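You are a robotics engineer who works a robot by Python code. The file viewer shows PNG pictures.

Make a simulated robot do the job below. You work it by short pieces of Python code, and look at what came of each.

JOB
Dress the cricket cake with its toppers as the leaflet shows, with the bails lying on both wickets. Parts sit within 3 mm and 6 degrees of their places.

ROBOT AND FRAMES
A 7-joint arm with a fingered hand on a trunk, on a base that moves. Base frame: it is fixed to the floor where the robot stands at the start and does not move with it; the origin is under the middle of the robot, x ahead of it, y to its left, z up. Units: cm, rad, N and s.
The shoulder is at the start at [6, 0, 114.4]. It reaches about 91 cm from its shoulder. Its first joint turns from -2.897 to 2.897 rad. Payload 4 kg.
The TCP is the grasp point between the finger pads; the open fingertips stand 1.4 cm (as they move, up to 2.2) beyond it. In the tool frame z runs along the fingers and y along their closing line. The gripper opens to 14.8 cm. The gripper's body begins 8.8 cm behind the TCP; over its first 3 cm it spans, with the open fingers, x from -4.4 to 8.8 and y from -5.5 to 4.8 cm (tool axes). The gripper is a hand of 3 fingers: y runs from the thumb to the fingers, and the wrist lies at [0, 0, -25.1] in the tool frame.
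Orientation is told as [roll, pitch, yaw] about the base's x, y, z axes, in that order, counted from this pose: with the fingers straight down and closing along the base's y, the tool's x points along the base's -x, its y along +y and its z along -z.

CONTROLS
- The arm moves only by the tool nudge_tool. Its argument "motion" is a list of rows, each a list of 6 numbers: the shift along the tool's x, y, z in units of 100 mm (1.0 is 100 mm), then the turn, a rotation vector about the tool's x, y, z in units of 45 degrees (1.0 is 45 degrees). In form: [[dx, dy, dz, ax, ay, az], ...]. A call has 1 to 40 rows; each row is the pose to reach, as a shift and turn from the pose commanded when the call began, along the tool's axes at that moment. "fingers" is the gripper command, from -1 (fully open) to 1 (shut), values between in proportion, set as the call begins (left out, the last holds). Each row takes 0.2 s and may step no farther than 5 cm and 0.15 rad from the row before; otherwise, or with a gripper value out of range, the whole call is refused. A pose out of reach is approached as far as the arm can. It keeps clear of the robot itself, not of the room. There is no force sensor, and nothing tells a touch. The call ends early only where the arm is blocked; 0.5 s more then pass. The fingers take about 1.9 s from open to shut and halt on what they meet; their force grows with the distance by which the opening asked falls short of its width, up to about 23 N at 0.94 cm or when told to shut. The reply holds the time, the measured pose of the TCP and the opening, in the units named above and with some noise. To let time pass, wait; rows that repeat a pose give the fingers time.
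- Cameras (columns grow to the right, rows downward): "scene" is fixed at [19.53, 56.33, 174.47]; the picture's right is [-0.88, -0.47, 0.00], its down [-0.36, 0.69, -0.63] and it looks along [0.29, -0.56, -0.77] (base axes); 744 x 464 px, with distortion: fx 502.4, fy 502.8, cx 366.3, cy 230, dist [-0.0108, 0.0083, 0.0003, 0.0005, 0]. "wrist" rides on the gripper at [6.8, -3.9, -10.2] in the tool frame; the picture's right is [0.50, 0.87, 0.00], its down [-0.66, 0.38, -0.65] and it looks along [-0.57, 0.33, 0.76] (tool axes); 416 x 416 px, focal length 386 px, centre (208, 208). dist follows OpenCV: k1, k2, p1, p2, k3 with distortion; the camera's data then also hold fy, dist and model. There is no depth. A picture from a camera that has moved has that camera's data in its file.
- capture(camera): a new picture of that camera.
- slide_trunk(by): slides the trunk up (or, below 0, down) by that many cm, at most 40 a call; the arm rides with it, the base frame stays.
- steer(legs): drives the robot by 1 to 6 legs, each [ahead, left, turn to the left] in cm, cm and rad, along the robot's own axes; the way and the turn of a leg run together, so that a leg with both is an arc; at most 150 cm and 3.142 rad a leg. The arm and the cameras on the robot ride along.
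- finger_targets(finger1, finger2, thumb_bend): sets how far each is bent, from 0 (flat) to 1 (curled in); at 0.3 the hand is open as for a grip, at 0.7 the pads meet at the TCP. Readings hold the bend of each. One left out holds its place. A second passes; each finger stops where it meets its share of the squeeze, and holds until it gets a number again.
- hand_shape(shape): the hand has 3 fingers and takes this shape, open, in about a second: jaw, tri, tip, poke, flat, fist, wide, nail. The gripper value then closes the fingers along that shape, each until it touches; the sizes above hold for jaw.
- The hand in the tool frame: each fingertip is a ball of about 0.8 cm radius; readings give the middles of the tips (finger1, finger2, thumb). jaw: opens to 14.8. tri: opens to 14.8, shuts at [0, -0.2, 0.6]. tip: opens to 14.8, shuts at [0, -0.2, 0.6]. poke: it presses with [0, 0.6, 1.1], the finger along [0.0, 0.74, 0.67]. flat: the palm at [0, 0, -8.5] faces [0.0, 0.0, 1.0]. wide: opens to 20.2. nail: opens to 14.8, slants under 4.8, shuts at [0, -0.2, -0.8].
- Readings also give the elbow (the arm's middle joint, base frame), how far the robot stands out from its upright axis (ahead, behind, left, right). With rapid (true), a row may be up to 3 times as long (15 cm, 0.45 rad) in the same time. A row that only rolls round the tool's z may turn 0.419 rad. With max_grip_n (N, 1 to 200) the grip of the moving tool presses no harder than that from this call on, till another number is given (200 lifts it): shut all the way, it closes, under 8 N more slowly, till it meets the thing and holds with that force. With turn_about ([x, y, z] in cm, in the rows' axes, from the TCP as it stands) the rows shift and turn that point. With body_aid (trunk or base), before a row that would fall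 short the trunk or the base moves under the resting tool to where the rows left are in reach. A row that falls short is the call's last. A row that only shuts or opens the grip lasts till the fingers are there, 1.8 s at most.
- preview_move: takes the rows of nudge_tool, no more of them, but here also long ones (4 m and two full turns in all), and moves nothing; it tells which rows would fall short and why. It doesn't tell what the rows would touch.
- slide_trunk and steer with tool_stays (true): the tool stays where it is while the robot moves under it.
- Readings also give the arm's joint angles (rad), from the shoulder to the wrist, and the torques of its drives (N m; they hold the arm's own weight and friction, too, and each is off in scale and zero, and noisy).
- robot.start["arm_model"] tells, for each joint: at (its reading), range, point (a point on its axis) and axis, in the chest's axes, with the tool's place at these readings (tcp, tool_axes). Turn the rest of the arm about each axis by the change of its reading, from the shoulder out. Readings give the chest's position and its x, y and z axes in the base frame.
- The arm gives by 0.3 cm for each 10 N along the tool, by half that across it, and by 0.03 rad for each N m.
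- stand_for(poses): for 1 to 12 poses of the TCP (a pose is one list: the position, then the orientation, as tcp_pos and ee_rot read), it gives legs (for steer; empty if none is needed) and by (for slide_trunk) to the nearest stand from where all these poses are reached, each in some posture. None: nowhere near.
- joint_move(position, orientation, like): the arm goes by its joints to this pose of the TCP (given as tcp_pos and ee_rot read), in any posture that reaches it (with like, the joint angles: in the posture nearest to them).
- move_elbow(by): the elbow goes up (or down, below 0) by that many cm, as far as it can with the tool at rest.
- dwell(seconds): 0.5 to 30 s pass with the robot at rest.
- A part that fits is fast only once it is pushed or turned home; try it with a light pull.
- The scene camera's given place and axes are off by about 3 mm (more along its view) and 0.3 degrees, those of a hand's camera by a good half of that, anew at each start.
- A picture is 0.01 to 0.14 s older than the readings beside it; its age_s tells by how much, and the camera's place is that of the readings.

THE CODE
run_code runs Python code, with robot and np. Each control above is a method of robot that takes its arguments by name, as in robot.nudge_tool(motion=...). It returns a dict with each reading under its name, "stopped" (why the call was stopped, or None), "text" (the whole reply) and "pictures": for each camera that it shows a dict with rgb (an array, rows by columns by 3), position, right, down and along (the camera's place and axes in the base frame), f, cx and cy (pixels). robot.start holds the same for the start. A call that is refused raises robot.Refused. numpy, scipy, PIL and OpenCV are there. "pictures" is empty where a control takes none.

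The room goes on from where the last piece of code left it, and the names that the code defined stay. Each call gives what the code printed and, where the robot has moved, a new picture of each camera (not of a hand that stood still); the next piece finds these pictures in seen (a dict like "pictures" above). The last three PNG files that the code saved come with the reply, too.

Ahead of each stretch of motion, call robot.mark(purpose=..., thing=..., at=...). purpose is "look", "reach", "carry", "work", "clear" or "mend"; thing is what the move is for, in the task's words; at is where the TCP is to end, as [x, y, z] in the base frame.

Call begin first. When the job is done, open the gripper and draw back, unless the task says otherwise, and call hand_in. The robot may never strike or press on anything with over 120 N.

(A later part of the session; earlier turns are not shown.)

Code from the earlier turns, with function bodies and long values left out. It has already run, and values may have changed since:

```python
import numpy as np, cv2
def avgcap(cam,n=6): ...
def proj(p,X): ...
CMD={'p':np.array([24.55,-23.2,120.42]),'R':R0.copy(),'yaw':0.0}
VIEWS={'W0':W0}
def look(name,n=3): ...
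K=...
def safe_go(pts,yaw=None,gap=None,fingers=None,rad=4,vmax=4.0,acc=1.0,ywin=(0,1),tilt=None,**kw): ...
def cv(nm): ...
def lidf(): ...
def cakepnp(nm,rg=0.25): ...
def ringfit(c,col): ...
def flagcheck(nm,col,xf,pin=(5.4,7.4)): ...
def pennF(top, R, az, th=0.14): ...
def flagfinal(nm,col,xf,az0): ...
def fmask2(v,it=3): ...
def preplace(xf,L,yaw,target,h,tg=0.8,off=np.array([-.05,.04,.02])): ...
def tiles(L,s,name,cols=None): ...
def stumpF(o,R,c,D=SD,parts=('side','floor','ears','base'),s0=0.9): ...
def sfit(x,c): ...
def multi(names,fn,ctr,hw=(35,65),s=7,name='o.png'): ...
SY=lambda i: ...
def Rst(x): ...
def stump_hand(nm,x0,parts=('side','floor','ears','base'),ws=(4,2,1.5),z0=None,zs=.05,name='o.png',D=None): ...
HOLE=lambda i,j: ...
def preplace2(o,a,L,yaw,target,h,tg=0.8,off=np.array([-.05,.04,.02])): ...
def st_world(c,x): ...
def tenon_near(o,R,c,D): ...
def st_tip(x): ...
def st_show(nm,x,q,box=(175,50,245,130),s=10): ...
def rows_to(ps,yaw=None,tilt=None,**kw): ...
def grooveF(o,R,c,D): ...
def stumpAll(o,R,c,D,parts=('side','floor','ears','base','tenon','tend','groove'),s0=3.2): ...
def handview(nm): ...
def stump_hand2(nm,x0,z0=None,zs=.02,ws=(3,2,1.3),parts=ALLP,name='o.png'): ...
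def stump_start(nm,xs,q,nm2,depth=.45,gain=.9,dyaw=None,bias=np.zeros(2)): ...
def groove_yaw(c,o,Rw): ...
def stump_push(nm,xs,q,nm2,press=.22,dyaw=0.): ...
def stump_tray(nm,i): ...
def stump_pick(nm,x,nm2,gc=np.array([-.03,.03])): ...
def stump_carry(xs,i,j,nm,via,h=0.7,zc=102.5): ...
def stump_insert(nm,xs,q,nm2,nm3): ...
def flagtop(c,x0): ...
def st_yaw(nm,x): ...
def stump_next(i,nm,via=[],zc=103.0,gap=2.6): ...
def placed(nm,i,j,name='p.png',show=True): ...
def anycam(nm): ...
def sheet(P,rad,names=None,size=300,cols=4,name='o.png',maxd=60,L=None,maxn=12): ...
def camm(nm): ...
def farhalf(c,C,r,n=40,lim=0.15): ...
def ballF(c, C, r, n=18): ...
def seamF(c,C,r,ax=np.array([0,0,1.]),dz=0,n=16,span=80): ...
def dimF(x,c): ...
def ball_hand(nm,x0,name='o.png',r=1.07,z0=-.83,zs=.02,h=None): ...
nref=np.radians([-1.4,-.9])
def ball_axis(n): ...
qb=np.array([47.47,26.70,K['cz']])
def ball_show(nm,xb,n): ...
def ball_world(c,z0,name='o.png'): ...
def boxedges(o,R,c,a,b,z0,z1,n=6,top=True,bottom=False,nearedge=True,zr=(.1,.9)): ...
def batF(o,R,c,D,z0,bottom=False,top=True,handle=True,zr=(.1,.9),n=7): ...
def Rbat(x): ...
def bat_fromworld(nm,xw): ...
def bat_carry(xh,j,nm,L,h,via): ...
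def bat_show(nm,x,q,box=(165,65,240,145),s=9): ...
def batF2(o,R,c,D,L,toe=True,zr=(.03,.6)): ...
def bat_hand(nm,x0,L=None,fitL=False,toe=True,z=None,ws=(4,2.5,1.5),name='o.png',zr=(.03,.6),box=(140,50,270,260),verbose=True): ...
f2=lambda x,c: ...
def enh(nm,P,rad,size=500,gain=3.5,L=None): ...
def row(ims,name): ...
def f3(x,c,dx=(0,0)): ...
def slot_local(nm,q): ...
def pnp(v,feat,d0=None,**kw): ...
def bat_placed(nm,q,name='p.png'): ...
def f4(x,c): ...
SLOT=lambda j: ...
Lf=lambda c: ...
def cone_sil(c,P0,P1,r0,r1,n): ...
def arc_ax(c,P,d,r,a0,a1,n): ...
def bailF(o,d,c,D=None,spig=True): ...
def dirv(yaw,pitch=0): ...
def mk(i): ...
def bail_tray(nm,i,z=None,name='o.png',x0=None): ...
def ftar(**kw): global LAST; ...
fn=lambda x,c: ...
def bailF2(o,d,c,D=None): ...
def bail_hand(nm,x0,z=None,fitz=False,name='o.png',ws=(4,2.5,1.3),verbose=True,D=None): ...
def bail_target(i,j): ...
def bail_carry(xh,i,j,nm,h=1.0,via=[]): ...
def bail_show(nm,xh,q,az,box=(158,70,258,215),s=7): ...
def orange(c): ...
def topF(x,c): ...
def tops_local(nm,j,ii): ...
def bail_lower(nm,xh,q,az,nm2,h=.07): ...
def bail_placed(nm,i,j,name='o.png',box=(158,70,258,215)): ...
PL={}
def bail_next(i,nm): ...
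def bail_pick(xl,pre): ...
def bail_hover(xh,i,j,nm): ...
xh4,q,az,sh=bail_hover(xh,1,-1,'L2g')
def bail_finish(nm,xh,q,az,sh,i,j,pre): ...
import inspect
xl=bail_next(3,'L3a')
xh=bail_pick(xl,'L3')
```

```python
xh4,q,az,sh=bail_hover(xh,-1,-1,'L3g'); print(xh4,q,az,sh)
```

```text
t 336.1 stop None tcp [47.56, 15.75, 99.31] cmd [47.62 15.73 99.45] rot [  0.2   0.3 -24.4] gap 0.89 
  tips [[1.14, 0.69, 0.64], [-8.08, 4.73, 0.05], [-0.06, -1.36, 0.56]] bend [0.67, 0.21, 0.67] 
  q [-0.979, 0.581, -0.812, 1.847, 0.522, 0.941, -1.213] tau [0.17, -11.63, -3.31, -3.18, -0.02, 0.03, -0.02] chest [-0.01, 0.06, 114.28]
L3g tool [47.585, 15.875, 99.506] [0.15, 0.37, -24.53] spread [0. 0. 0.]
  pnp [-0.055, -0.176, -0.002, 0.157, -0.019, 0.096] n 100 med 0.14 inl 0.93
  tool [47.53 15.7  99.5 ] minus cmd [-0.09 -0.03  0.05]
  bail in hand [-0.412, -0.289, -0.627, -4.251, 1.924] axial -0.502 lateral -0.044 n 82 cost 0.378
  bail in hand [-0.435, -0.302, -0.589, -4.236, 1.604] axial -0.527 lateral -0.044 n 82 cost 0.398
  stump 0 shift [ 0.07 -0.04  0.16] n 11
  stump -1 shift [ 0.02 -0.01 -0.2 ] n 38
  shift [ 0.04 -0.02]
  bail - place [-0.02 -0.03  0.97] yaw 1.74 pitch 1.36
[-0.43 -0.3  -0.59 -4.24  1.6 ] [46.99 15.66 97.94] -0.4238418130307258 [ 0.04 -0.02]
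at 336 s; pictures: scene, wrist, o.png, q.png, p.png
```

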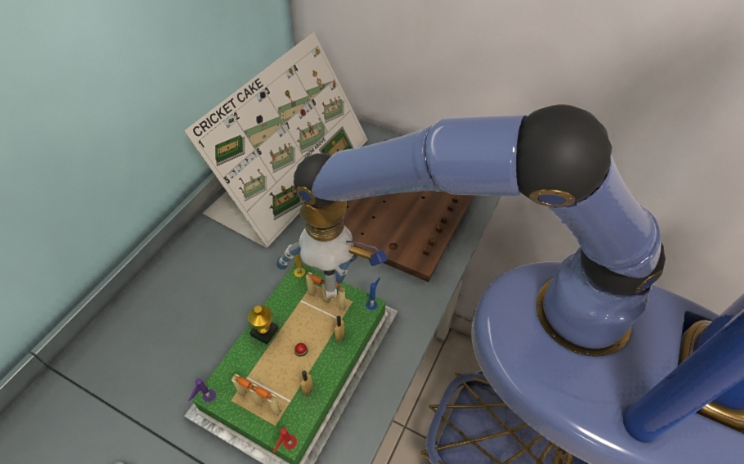

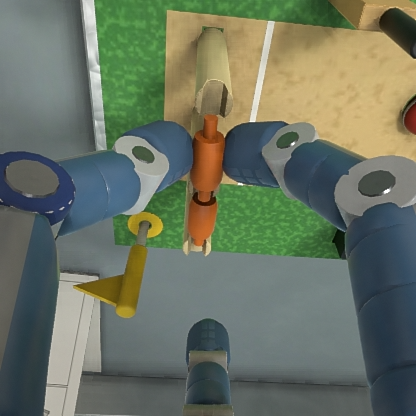

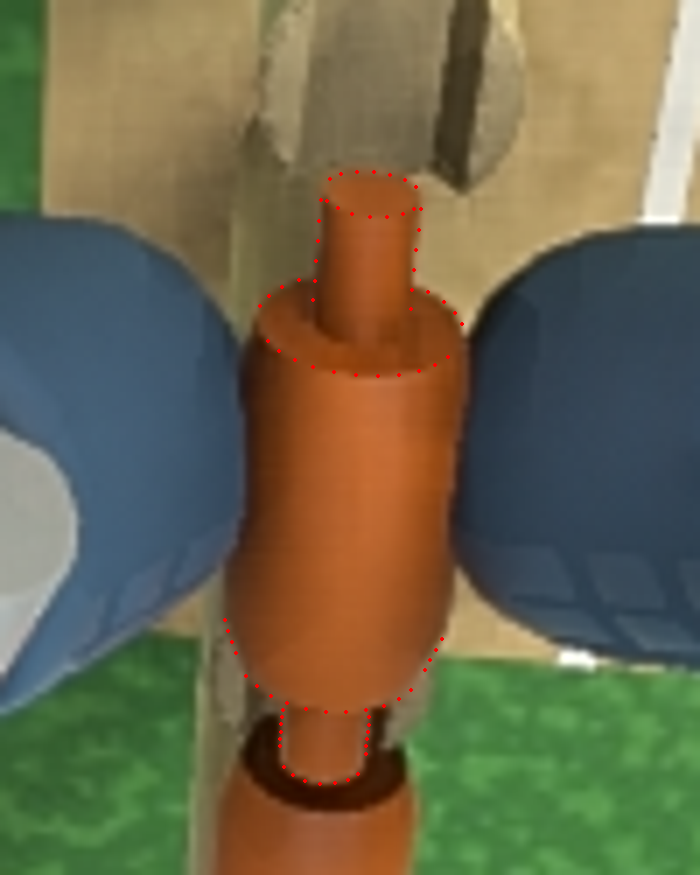

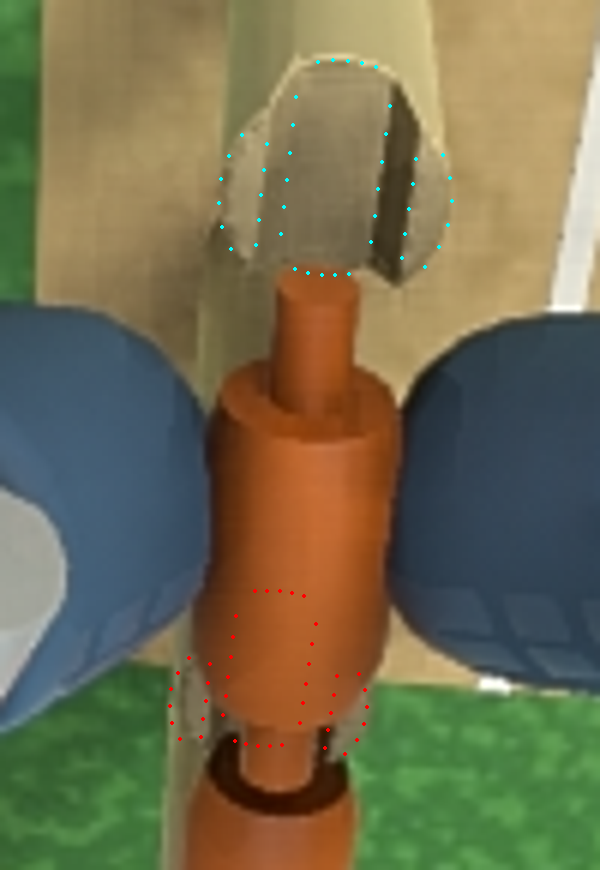

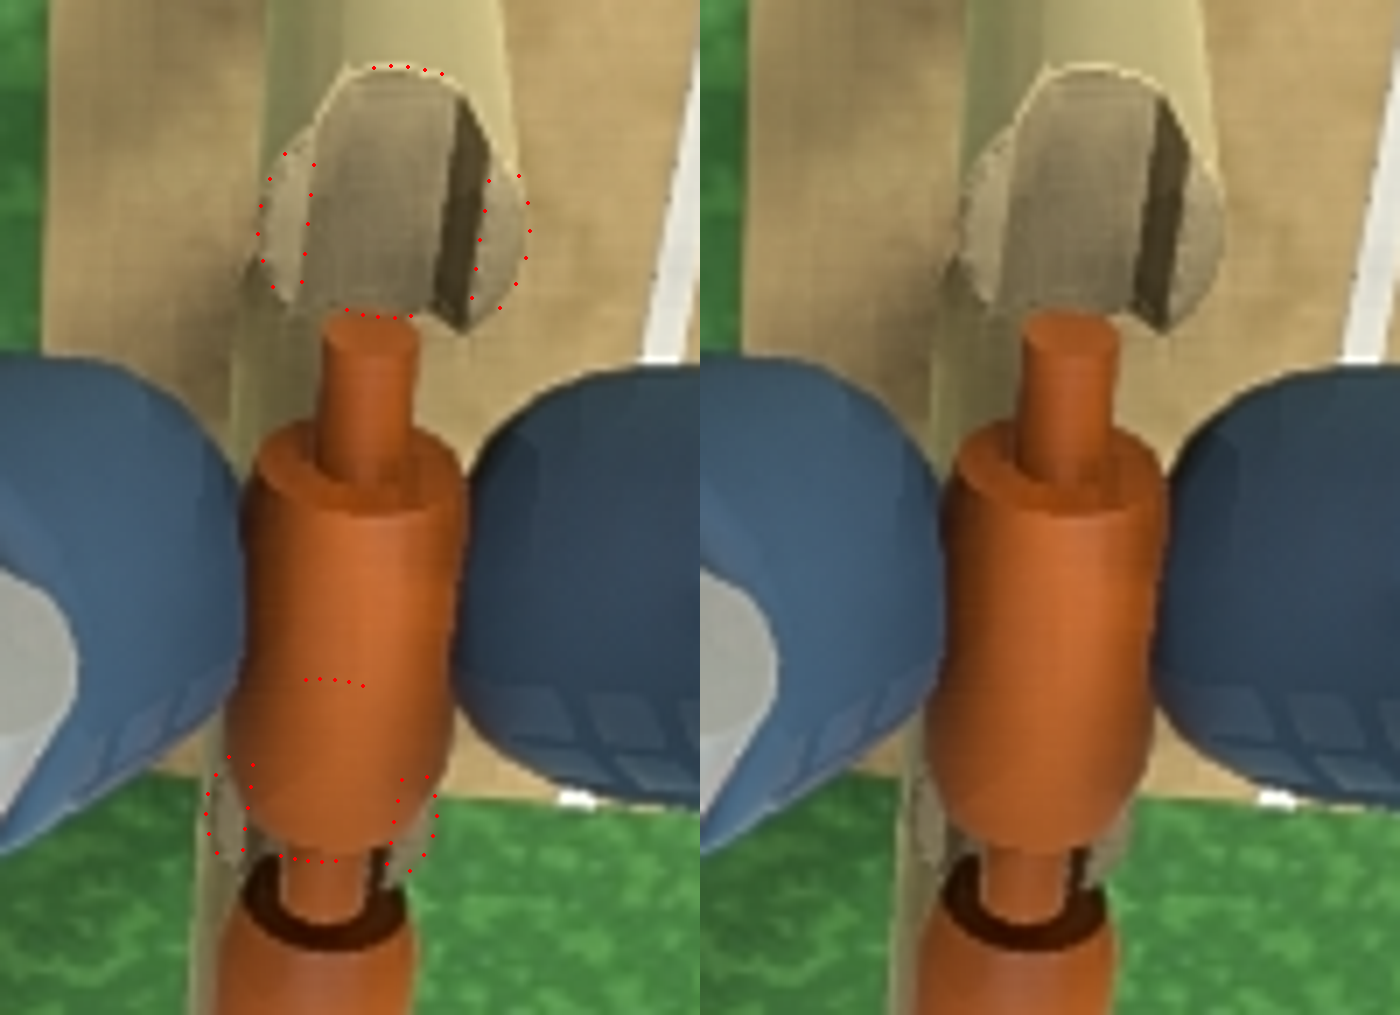

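```python
x=bail_finish('L3g',xh4,q,az,np.array([0.02,-0.02]),-1,-1,'L3'); print(x, CMD)
```

```text
bail - place [ 0.   -0.03  0.97] yaw 1.74 pitch 1.36
t 337.4 stop None tcp [47.55, 15.64, 98.62] cmd [47.62 15.75 98.55] rot [  0.   -0.1 -25.5] gap 0.89 
  tips [[1.14, 0.69, 0.64], [-8.08, 4.73, 0.05], [-0.06, -1.36, 0.56]] bend [0.67, 0.21, 0.67] 
  q [-0.981, 0.595, -0.805, 1.859, 0.532, 0.916, -1.199] tau [0.2, -10.76, -2.97, -3.41, 0.08, 0.05, 0.01] chest [-0.02, 0.05, 114.28]
L3h tool [47.518, 15.636, 98.522] [-0.23, -0.06, -25.46] spread [0. 0. 0.]
  pnp [-0.062, 0.066, 0.072, 0.185, -0.243, 0.102] n 111 med 0.15 inl 0.9
  tool [47.46 15.7  98.59] minus cmd [-0.17 -0.05  0.05]
  bail in hand [-0.411, -0.288, -0.628, -3.963, 1.427] axial -0.5 lateral -0.043 n 81 cost 0.755
  bail - place [-0.04 -0.02  0.02] yaw 1.11 pitch 1.63
  down: True
t 338.6 stop None tcp [47.55, 15.65, 98.62] cmd [47.62 15.75 98.55] rot [  0.   -0.1 -25.5] gap 2.29 
  tips [[1.86, 0.99, 0.54], [-8.08, 4.73, 0.05], [-0.01, -2.25, 0.67]] bend [0.63, 0.21, 0.62] 
  q [-0.981, 0.595, -0.805, 1.859, 0.532, 0.916, -1.199] tau [0.09, -11.05, -3.27, -3.45, -0.05, 0.14, 0.06] chest [-0.02, 0.06, 114.28]
L3i tool [47.519, 15.638, 98.523] [-0.22, -0.06, -25.46] spread [0. 0. 0.]
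  pnp [-0.043, 0.091, 0.117, 0.141, -0.034, 0.026] n 117 med 0.17 inl 0.92
  tool [47.48 15.73 98.64] minus cmd [-0.14 -0.02  0.09]
  fit [46.932, 15.582, 97.92, 0.024, 0.761] n 95 med|r| 0.18 inl 0.92
  bail - place [-0.05 -0.08 -0.02] yaw -0.1 pitch 0.8
[-0.41 -0.29 -0.63 -3.96  1.43] {'p': array([47.62, 15.75, 98.55]), 'R': array([[-0.9 ,  0.43,  0.  ],
       [ 0.43,  0.9 ,  0.  ],
       [ 0.  ,  0.  , -1.  ]]), 'yaw': np.float64(-25.700502638105412), 'tilt': array([0., 0., 0.])}
at 339 s; pictures: scene, wrist, o.png, p.png, q.png
```

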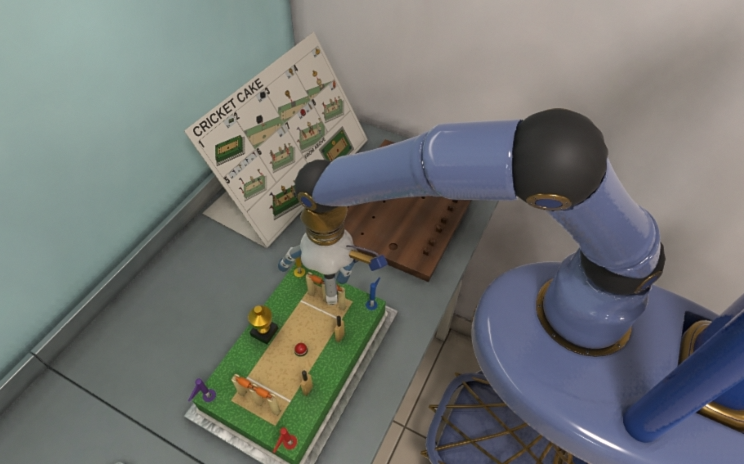

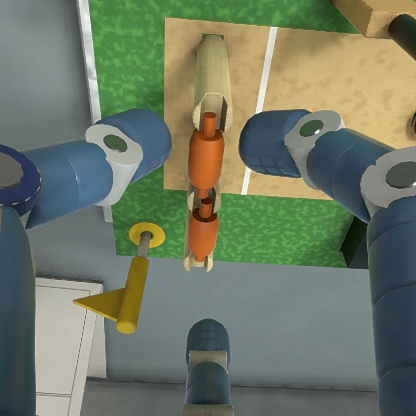

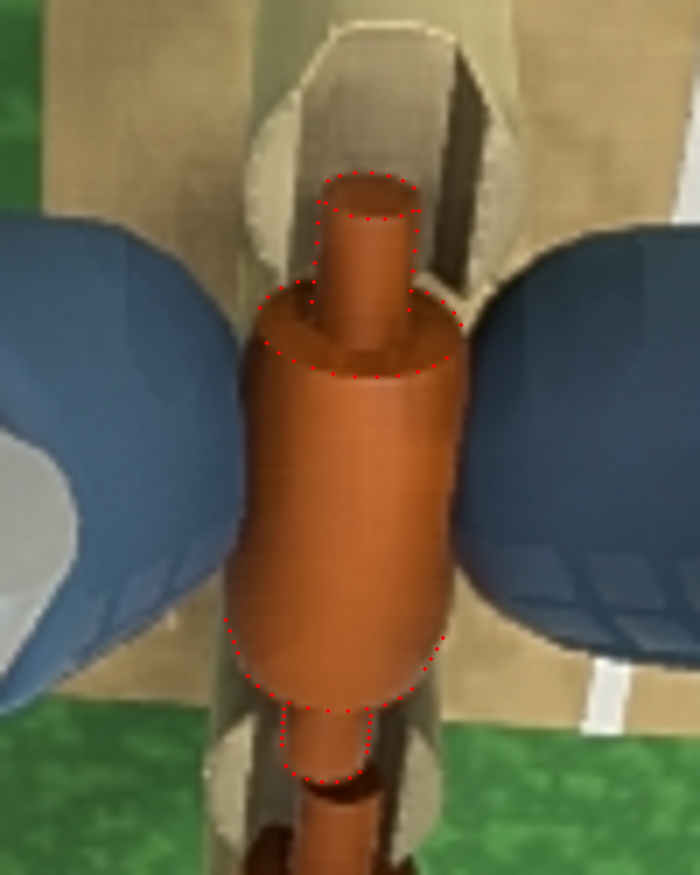

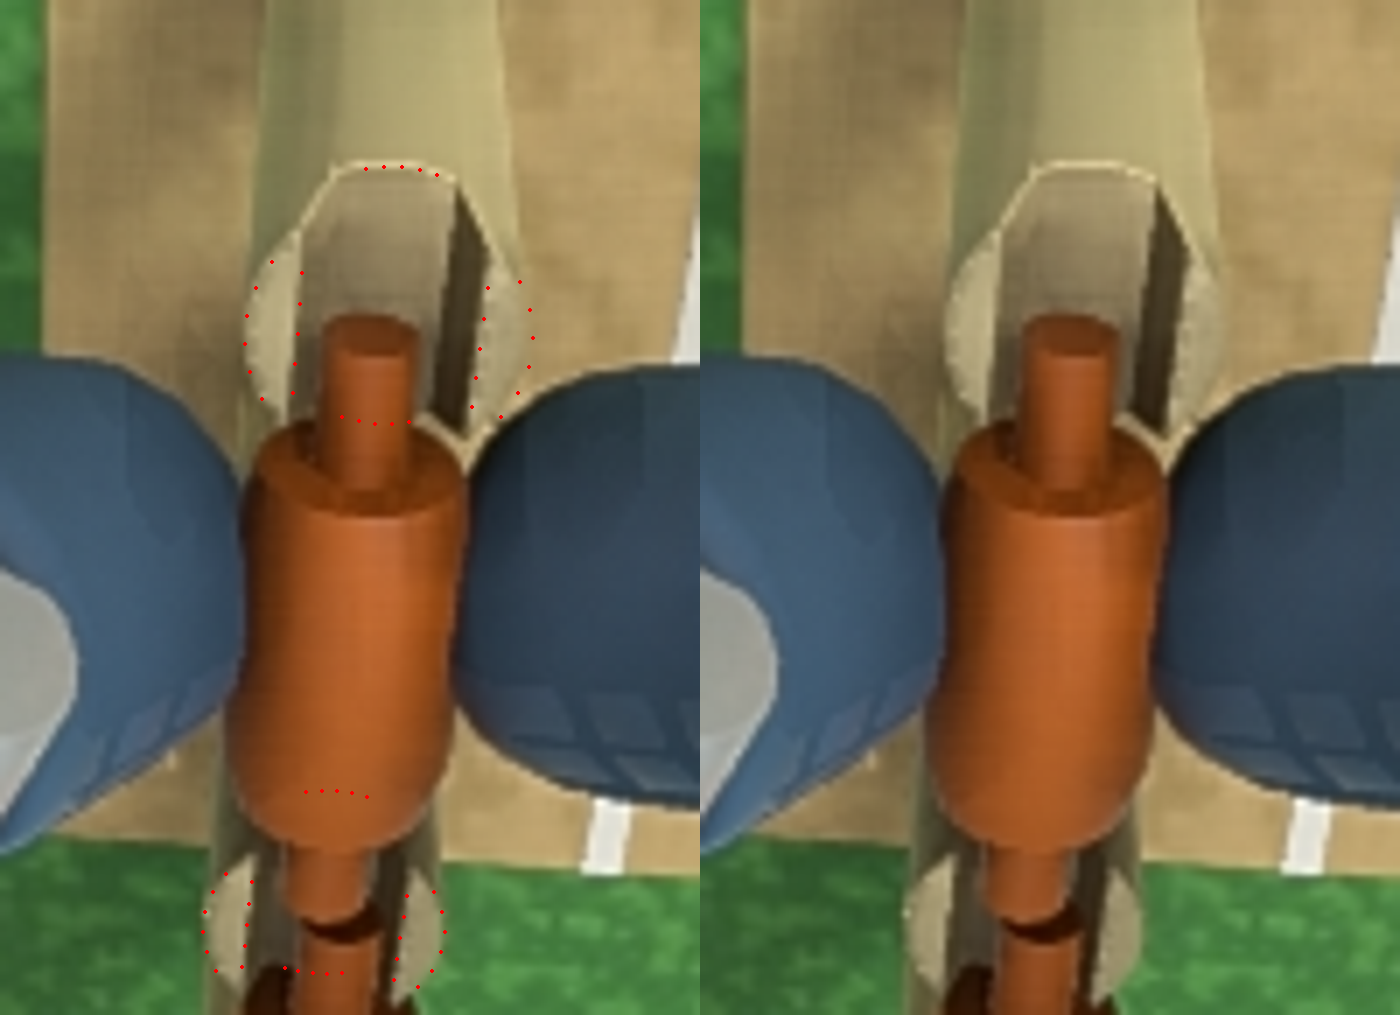

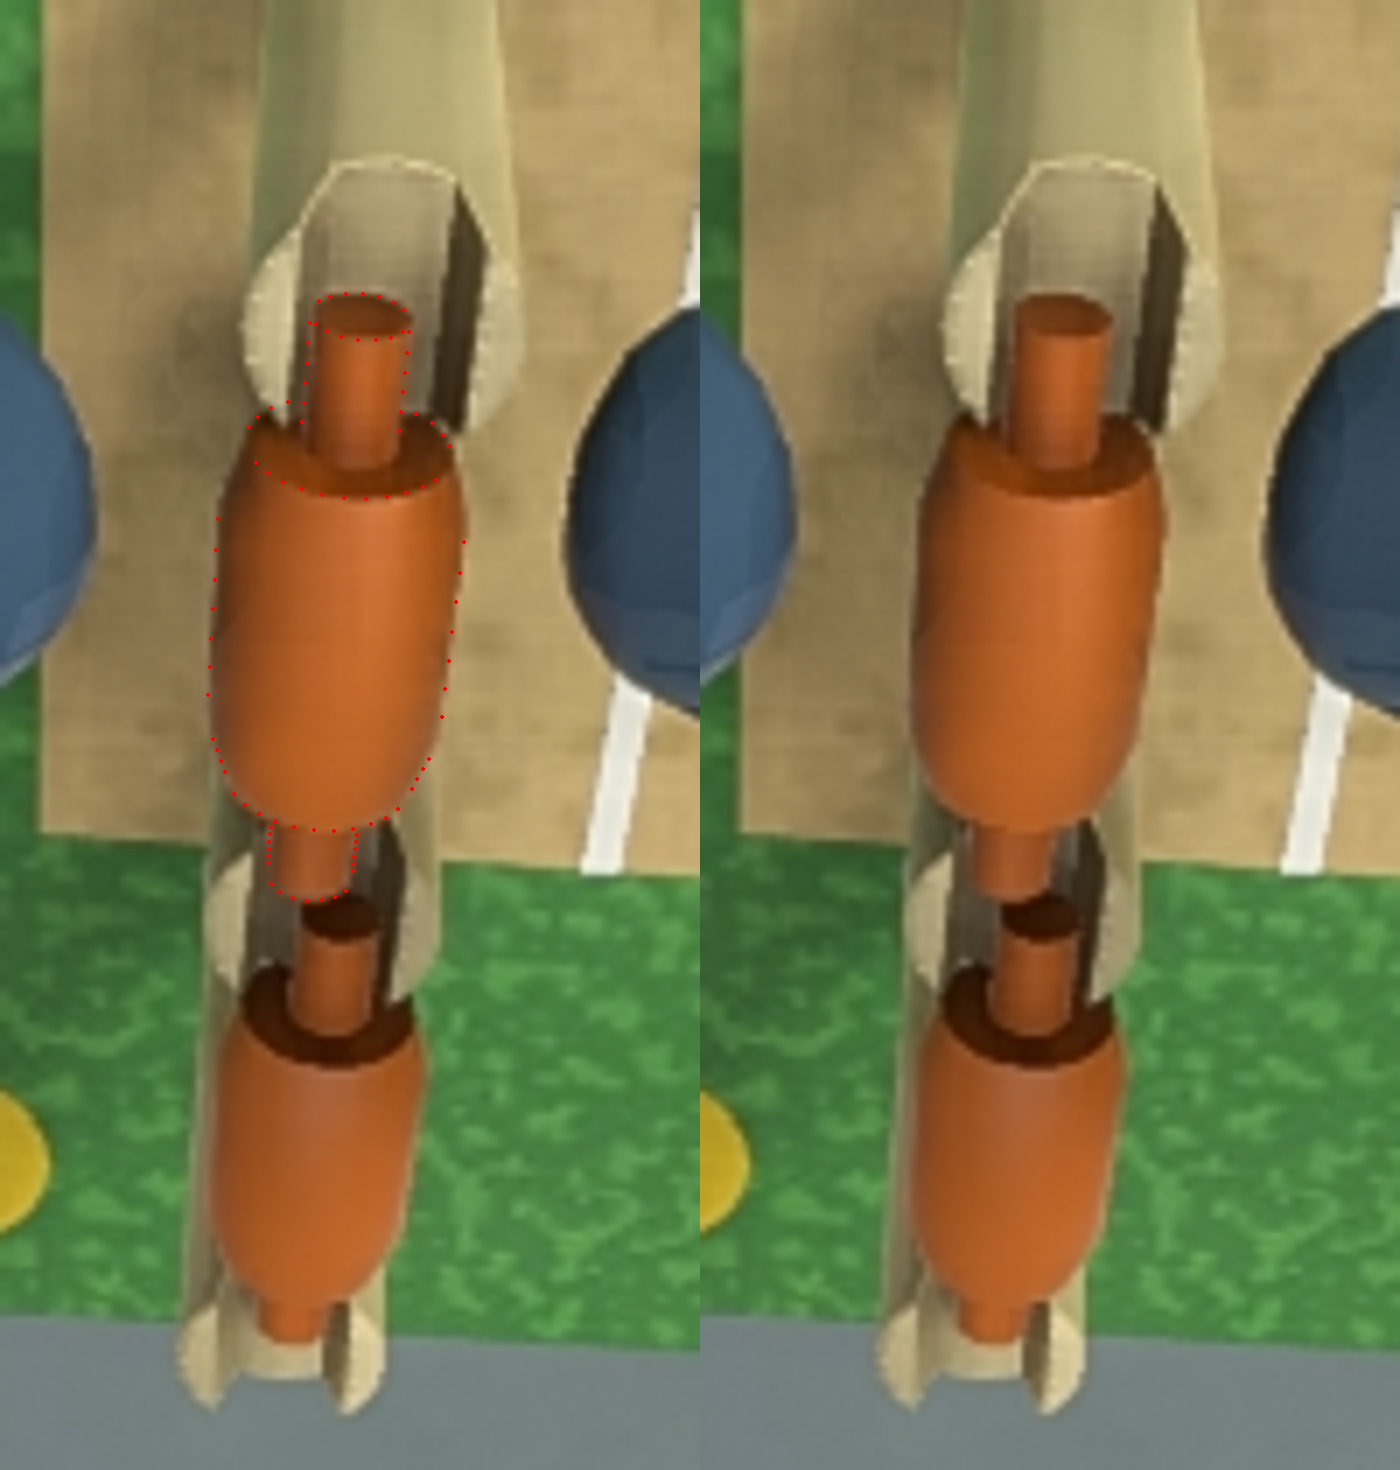

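```python
p=CMD['p'].copy(); end=[35.0,9.0,114.0]
robot.mark(purpose='clear',thing='bail',at=end)
safe_go([[p[0],p[1],104.0]])
safe_go([[p[0]-2,p[1]-1,108.0],end],yaw=12,fingers=-1,rad=3.0,ywin=(.1,.95))
look('Z1',n=4)
v=VIEWS['Z1']; print(v.keys())
```

```text
t 340.1 stop None tcp [47.63, 15.66, 103.91] cmd [ 47.62  15.75 104.  ] rot [  0.   -0.1 -25.5] gap 2.48 
  tips [[2.1, 1.21, 0.6], [-8.08, 4.73, 0.05], [-0.01, -2.25, 0.67]] bend [0.62, 0.21, 0.62] 
  q [-1.037, 0.513, -0.881, 1.801, 0.452, 1.04, -1.14] tau [0.32, -9.98, -2.91, -3.69, 0.02, 0.13, 0.04] chest [-0.02, 0.05, 114.27]
t 342.3 stop None tcp [34.8, 9.0, 114.02] cmd [ 35.   9. 114.] rot [ 0.  -0.2 12.2] gap 14.66 
  tips [[7.13, 4.08, 0.58], [-7.16, 4.09, 0.63], [0.03, -8.2, 0.63]] bend [0.3, 0.3, 0.3] 
  q [-1.288, -0.234, -0.853, 2.108, -0.19, 1.192, -1.265] tau [-0.02, -1.57, 1.64, -4.51, 0.06, 0.16, -0.01] chest [-0.03, 0.04, 114.27]
Z1 tool [34.801, 9.035, 114.08] [-0.07, -0.13, 12.23] spread [0. 0. 0.]
dict_keys(['position', 'right', 'down', 'along', 'f', 'cx', 'cy', 'age_s', 'rgb', 'all', 'tp', 'tR', 'read', 'cmd'])
at 342 s; pictures: scene, wrist
```

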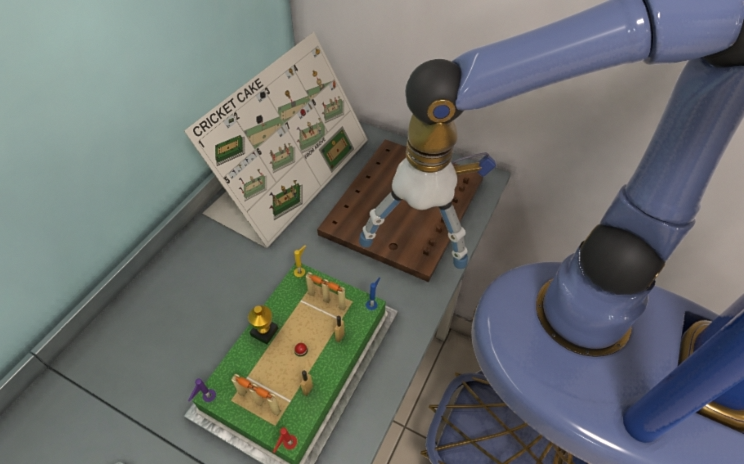

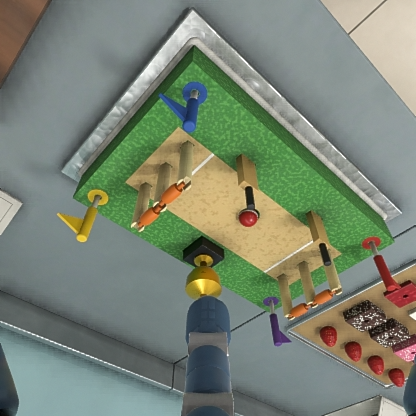

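```python
from PIL import Image
import cv2, os
v=VIEWS['Z1']
im=np.clip(v['rgb'],0,255).astype(np.uint8)[::-1,::-1]
Image.fromarray(im[50:416,:]).resize((416*3,366*3),Image.LANCZOS).save('o.png')
s=avgcap('scene',6); im=np.clip(s['rgb'],0,255).astype(np.uint8)
Image.fromarray(im[235:464,175:405]).resize((230*5,229*5),Image.LANCZOS).save('p.png')
Image.fromarray(im[25:255,175:380]).resize((205*5,230*5),Image.LANCZOS).save('q.png')
print(list(VIEWS.keys()))
print(sorted(os.listdir('.')))
```

```text
['W0', 'W1', 'W2', 'W3', 'W4', 'W5', 'S0', 'W6', 'W7', 'W8', 'W9', 'W10', 'W11', 'W12', 'W13', 'W14', 'W15', 'W16', 'W17', 'W18', 'W19', 'W20', 'W21', 'W22', 'W23', 'W24', 'W25', 'W26', 'W27', 'W28', 'F0a', 'F0b', 'F0c', 'F0d', 'F0e', 'F0f', 'F0g', 'F0h', 'F0i', 'F0j', 'F1a', 'F1c', 'F1d', 'F1e', 'F1f', 'F1g', 'F1j', 'F2a', 'F2c', 'F2d', 'F2e', 'F2f', 'F2j', 'F3a', 'F3c', 'F3d', 'F3e', 'F3f', 'F3g', 'F3h', 'F3j', 'T0a', 'T0c', 'T0d', 'T0e', 'T0f', 'T0g', 'T0h', 'T0i', 'T1a_rel', 'T1a', 'T1c', 'T1d', 'T1e', 'T1f', 'T2a_rel', 'T2a', 'T2c', 'T2d', 'T2e', 'T2f', 'T3a_rel', 'T3a', 'T3c', 'T3d', 'T3e', 'T3f', 'T3g', 'T4a_rel', 'T4a', 'T4c', 'T4d', 'T4e', 'T4f', 'T4g', 'T5a_rel', 'T5a', 'T5c', 'T5d', 'T5e', 'T5f', 'B0_rel', 'B0a', 'B0b', 'B0c', 'B0d', 'B0e', 'B0f', 'B0g', 'B0h', 'A1a', 'A1b', 'A1c', 'A1d', 'A1e', 'A1f', 'A1g', 'A1h', 'A1i', 'A1j', 'A2a', 'A2b', 'A2c', 'A2d', 'A2e', 'A2f', 'A2g', 'L0a', 'L0b', 'L0c', 'L0d', 'L0e', 'L0f', 'L0g', 'L0h', 'L0i', 'L1a', 'L1c', 'L1d', 'L1e', 'L1g', 'L1h', 'L1i', 'L2a', 'L2c', 'L2d', 'L2e', 'L2g', 'L2h', 'L2i', 'L3a', 'L3c', 'L3d', 'L3e', 'L3g', 'L3h', 'L3i', 'Z1']
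['.link', '.mark', '.new', '.shown', 'a.png', 'b.png', 'b14.png', 'b21.png', 'b28.png', 'b7.png', 'c.png', 'cake.png', 'leaf.png', 'now.json', 'o.png', 'o2.png', 'o3.png', 'p.png', 'pics', 'printed.txt', 'q.png', 's.png', 'tray.png', 'w.png', 'w2.png']
at 342 s; pictures: o.png, p.png, q.png
```

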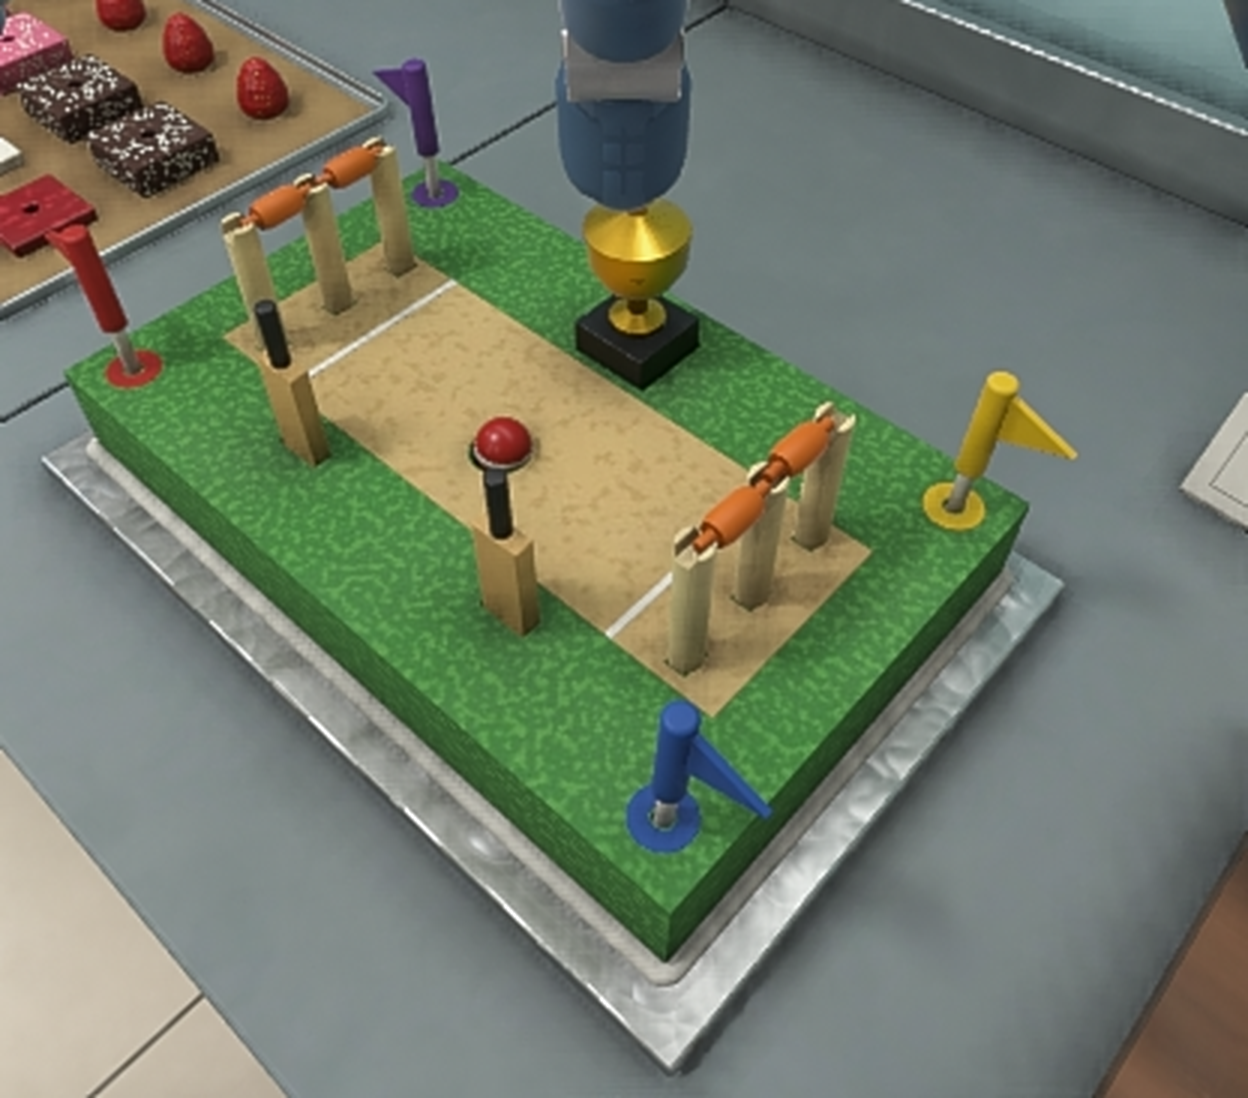

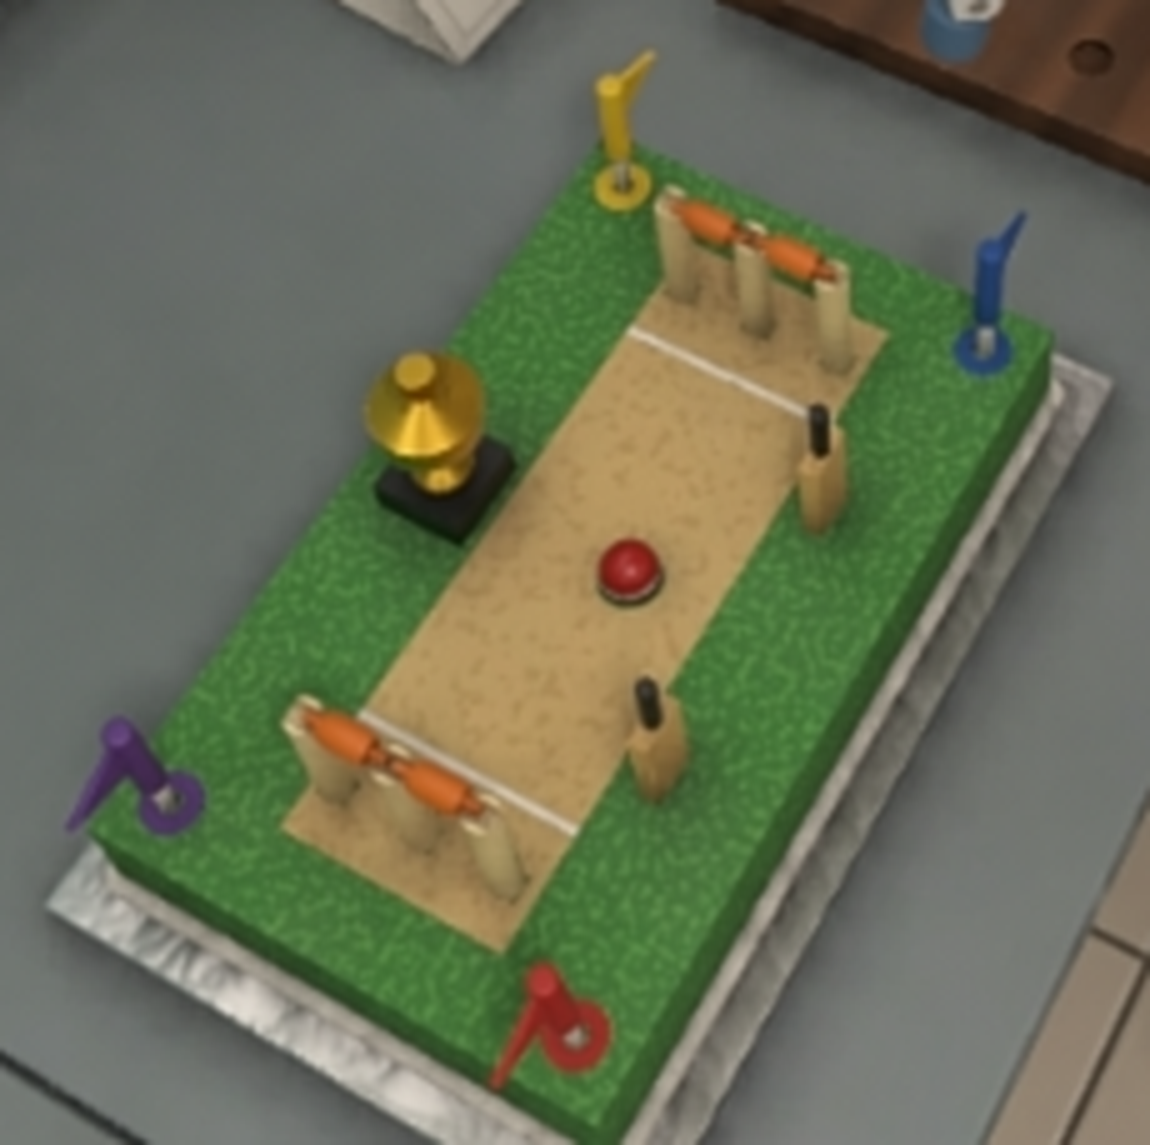

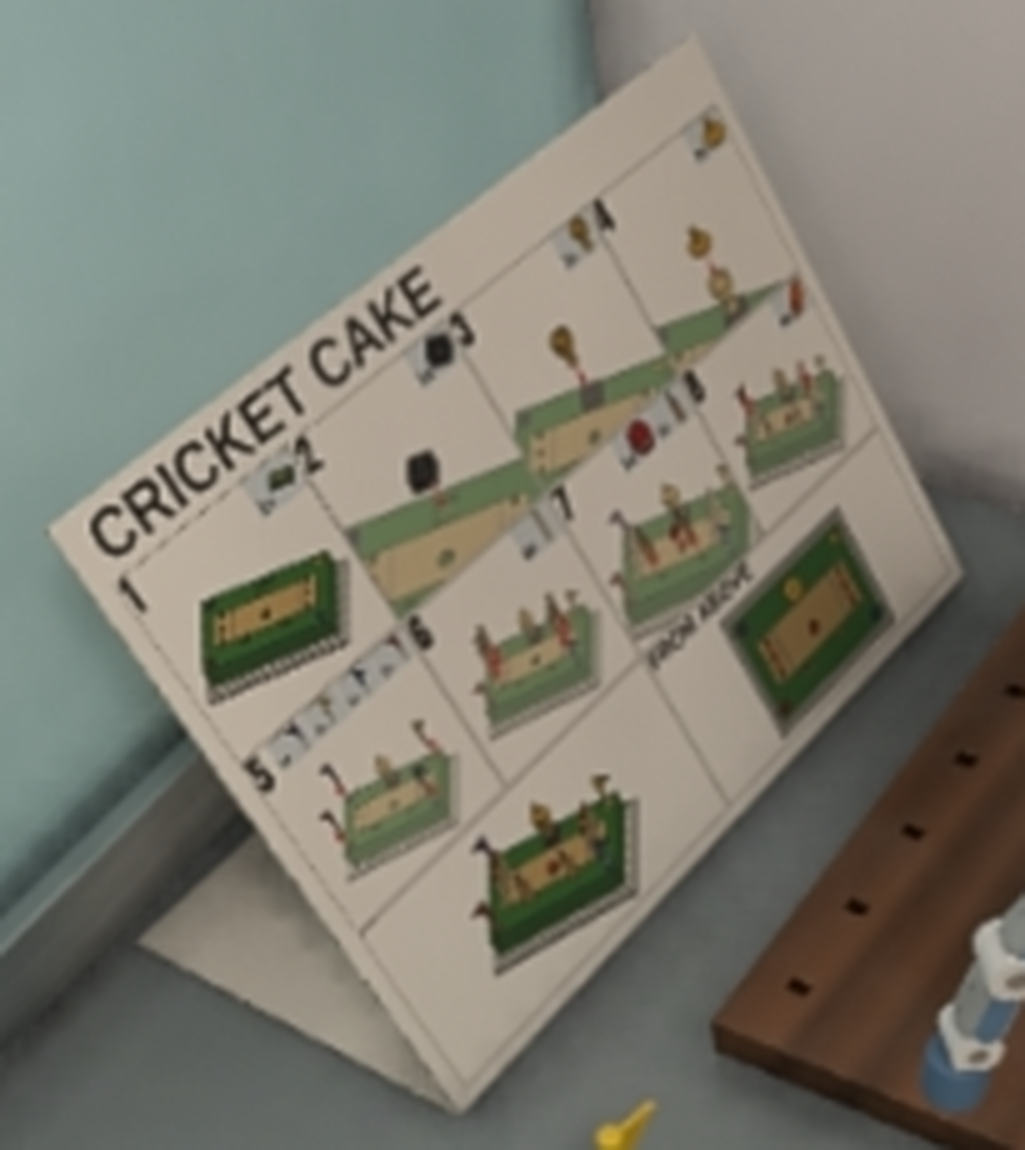

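```python
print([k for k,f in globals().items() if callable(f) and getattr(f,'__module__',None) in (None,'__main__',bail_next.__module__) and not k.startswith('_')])
print(ball_world)
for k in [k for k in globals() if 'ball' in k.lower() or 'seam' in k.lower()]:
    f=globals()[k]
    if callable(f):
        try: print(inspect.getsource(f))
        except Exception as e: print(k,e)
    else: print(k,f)
ims=[Image.fromarray(np.clip(VIEWS[k]['rgb'],0,255).astype(np.uint8)[::-1,::-1]) for k in ['W0','W1','W2','W3','W4','W5']]
S=Image.new('RGB',(416*3,416*2))
for n,i in enumerate(ims): S.paste(i,((n%3)*416,(n//3)*416))
S.save('o.png')
```

```text
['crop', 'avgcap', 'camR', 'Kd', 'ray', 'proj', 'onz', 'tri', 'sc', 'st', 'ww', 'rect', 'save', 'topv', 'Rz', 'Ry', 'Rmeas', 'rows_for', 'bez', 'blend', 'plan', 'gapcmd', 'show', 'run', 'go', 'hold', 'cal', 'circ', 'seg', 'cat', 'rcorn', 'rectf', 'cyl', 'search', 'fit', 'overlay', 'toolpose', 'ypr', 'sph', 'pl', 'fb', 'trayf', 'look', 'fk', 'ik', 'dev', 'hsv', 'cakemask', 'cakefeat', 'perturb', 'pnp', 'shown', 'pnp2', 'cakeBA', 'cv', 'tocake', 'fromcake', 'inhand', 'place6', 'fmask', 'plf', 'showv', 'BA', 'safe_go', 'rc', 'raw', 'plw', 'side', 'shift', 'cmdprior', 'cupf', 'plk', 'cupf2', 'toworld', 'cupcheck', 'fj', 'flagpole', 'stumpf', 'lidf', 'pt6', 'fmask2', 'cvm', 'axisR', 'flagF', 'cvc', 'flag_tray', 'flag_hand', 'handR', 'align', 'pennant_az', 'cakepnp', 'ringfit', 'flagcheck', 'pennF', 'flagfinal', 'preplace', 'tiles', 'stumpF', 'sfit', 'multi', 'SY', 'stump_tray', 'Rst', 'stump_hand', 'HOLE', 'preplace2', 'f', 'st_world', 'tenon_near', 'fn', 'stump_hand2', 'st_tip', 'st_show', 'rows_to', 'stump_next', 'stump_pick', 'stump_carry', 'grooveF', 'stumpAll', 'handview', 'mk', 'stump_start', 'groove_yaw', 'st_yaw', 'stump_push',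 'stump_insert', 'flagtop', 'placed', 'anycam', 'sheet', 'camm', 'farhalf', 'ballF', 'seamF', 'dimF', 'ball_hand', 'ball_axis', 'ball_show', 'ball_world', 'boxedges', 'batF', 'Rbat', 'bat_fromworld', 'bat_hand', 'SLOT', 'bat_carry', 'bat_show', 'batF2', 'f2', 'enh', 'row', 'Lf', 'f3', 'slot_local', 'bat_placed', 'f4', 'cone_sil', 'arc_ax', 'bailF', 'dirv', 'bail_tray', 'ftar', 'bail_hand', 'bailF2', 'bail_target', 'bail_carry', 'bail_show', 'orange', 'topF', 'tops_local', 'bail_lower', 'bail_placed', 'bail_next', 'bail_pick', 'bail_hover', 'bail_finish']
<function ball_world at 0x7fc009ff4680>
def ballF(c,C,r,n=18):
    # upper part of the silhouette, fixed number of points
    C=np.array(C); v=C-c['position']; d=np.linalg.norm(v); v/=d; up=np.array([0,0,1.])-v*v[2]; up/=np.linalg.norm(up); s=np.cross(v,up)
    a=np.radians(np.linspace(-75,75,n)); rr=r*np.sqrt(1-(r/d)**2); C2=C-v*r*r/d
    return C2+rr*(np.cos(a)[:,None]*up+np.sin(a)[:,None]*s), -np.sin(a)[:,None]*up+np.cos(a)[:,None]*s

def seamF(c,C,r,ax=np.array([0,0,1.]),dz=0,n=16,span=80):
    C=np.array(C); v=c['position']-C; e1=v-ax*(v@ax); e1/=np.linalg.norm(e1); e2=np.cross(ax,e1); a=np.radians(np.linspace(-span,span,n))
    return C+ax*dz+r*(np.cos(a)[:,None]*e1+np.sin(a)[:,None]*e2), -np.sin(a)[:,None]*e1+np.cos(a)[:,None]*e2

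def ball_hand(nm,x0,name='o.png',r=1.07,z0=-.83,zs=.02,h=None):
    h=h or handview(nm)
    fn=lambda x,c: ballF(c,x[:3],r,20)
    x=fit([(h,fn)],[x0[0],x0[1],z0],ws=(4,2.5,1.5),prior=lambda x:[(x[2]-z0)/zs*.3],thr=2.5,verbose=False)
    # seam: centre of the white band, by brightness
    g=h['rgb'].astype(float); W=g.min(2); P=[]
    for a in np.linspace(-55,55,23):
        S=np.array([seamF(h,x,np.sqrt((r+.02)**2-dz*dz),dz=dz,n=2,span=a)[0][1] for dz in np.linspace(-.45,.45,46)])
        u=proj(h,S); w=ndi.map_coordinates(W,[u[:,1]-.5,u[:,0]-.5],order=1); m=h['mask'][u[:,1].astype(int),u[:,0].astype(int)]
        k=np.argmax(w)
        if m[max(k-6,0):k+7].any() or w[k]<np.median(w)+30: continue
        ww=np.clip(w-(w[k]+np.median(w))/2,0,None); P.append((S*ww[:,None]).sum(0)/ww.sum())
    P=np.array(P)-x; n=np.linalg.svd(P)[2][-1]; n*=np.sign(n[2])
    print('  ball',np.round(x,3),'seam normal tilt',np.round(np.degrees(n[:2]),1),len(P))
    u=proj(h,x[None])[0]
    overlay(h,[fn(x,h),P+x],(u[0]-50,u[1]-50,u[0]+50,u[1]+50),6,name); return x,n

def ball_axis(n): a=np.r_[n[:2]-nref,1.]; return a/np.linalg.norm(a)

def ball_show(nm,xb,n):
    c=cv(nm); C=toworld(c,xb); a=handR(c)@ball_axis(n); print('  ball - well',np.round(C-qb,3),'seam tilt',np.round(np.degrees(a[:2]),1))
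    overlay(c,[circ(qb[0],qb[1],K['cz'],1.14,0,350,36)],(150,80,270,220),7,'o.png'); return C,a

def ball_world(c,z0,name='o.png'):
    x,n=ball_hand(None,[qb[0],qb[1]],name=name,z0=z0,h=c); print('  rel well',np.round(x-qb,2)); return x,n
at 342 s; pictures: o.png
```

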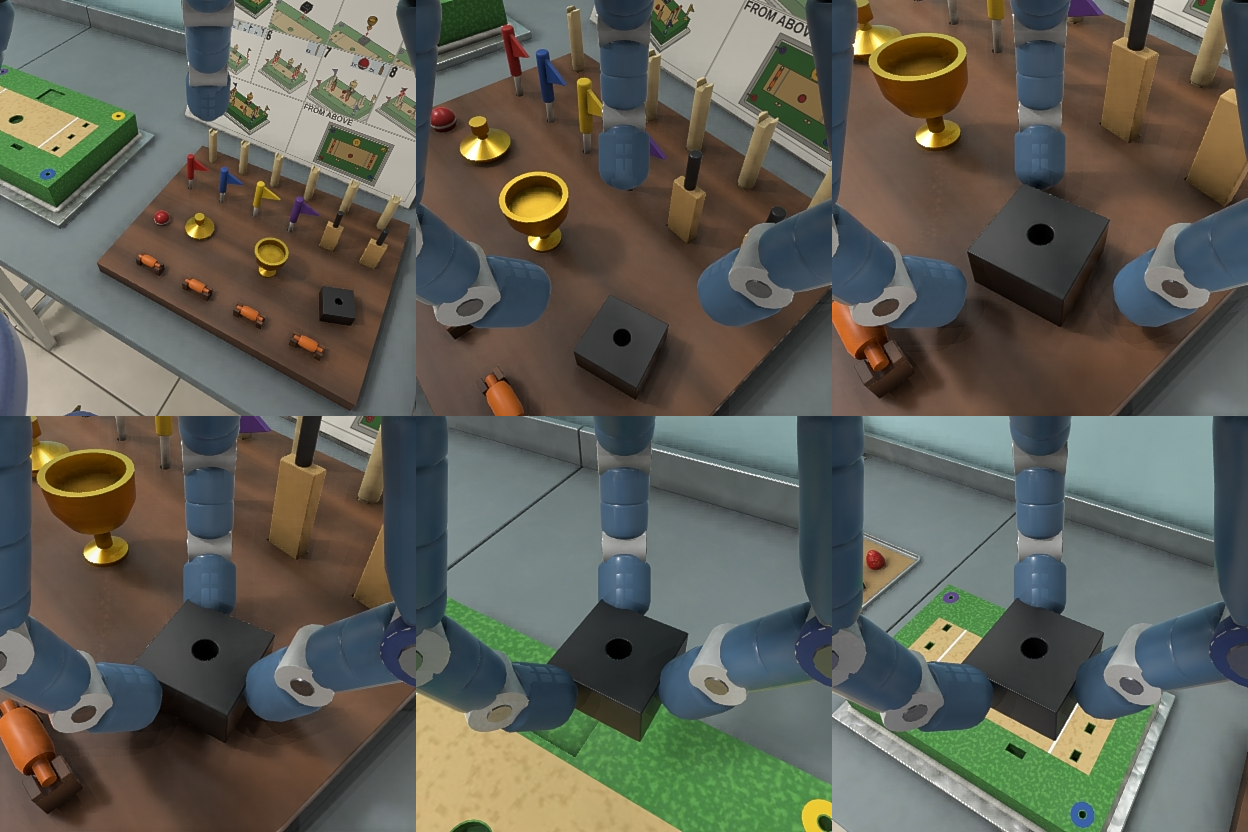

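```python
print(qb,nref,K)
names=list(VIEWS.keys()); names=names[names.index('B0f'):]
T=[];N=[]
for nm in names:
    try:
        c=cv(nm)
    except Exception as e:
        continue
    C=np.array([qb[0],qb[1],qb[2]]); 
    if (C-c['position'])@c['along']<3: continue
    u=proj(c,C[None])[0]
    if 15<u[0]<400 and 15<u[1]<400:
        d=np.linalg.norm(C-c['position']); w=int(386*1.7/d)
        im=Image.fromarray(np.clip(c['rgb'],0,255).astype(np.uint8)).crop((int(u[0])-w,int(u[1])-w,int(u[0])+w,int(u[1])+w)).resize((300,300),Image.LANCZOS).rotate(180)
        T.append(im);N.append((nm,round(d,1)))
print(N)
S=Image.new('RGB',(300*5,300*((len(T)+4)//5)))
for n,i in enumerate(T): S.paste(i,((n%5)*300,(n//5)*300))
S.save('o.png')
```

```text
[47.47 26.7  92.08] [-0.02 -0.02] {'tx': np.float64(47.73738974906889), 'ty': np.float64(-17.857249416523246), 'tz': np.float64(88.20377463674656), 'ta': np.float64(26.98938384701502), 'tb': np.float64(33.97097887295509), 'tth': np.float64(0.03591077266246032), 'plx': np.float64(43.33569221758086), 'ply': np.float64(-29.64317285179963), 'plz': np.float64(90.20289842960284), 'pla': np.float64(3.5466992675276314), 'plth': np.float64(20.555857891456167), 'plr': np.float64(0.44993597295239945), 'cupx': np.float64(44.23717235551692), 'cupy': np.float64(-20.55479239249903), 'cupz': np.float64(92.61148555493888), 'cupr': np.float64(2.0033003309900055), 'cupi': np.float64(1.6614549900393973), 'footz': np.float64(88.50840081493311), 'footr': np.float64(1.103521976515189), 'lidx': np.float64(45.53130059676835), 'lidy': np.float64(-9.745125156440594), 'knobz': np.float64(91.11694958955923), 'knobr': np.float64(0.6537030693953874), 'lidz': np.float64(88.89699213654167), 'lidr': np.float64(2.004376424733709), 'cx': np.float64(48.6771659289394), 'cy':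 np.float64(26.67997881990855), 'cz': np.float64(92.07733384984459), 'th': np.float64(0.1048210062619322), 'A': 20, 'B': 32, 'rx': 8, 'ry': 14, 'rr': np.float64(1.088492300303876), 'ri': 0.42, 'pa': np.float64(8.831593469337), 'pb': np.float64(26.01810856479174), 'cr': np.float64(8.54480653719029), 'cw': np.float64(0.34623059645998466), 's': 3.4, 'hy': 11.0, 'ha': np.float64(1.0885373141827916), 'hb': np.float64(0.7887488064549705), 'bx': -6.0, 'by': 5.5, 'ba': 0.87, 'bb': 2.06, 'ox': -1.2, 'orad': np.float64(1.1325729345140745), 'px': 6.6, 'ps': 3.7, 'po': np.float64(-0.0912106768546619), 'ho': 0, 'plh': np.float64(1.9785332502319375), 'fx0': 51.85, 'fx1': 51.85, 'fx2': 51.85, 'fx3': 51.85, 'fy0': -4.55, 'fy1': -9.9, 'fy2': -15.35, 'fy3': -20.75, 'fz': 94.6, 'fr': 0.52, 'fz0': 90.1, 'pinr': 0.33, 'sx0': 58.75, 'sx1': 58.75, 'sx2': 58.75, 'sx3': 58.75, 'sx4': 58.75, 'sx5': 58.75, 'sy0': -4.35, 'sy1': -9.78, 'sy2': -15.209999999999999, 'sy3': -20.64, 'sy4': -26.07, 'sy5': -31.5, 'sr': 0.6, 'sz': 94.3}
[('B0f', np.float64(14.2)), ('B0g', np.float64(14.2)), ('B0h', np.float64(14.2)), ('A1d', np.float64(22.8)), ('A1e', np.float64(21.5)), ('A1f', np.float64(20.6)), ('A1g', np.float64(19.9)), ('A1h', np.float64(20.1)), ('A1j', np.float64(19.9)), ('A2d', np.float64(17.8))]
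at 342 s; pictures: o.png
```

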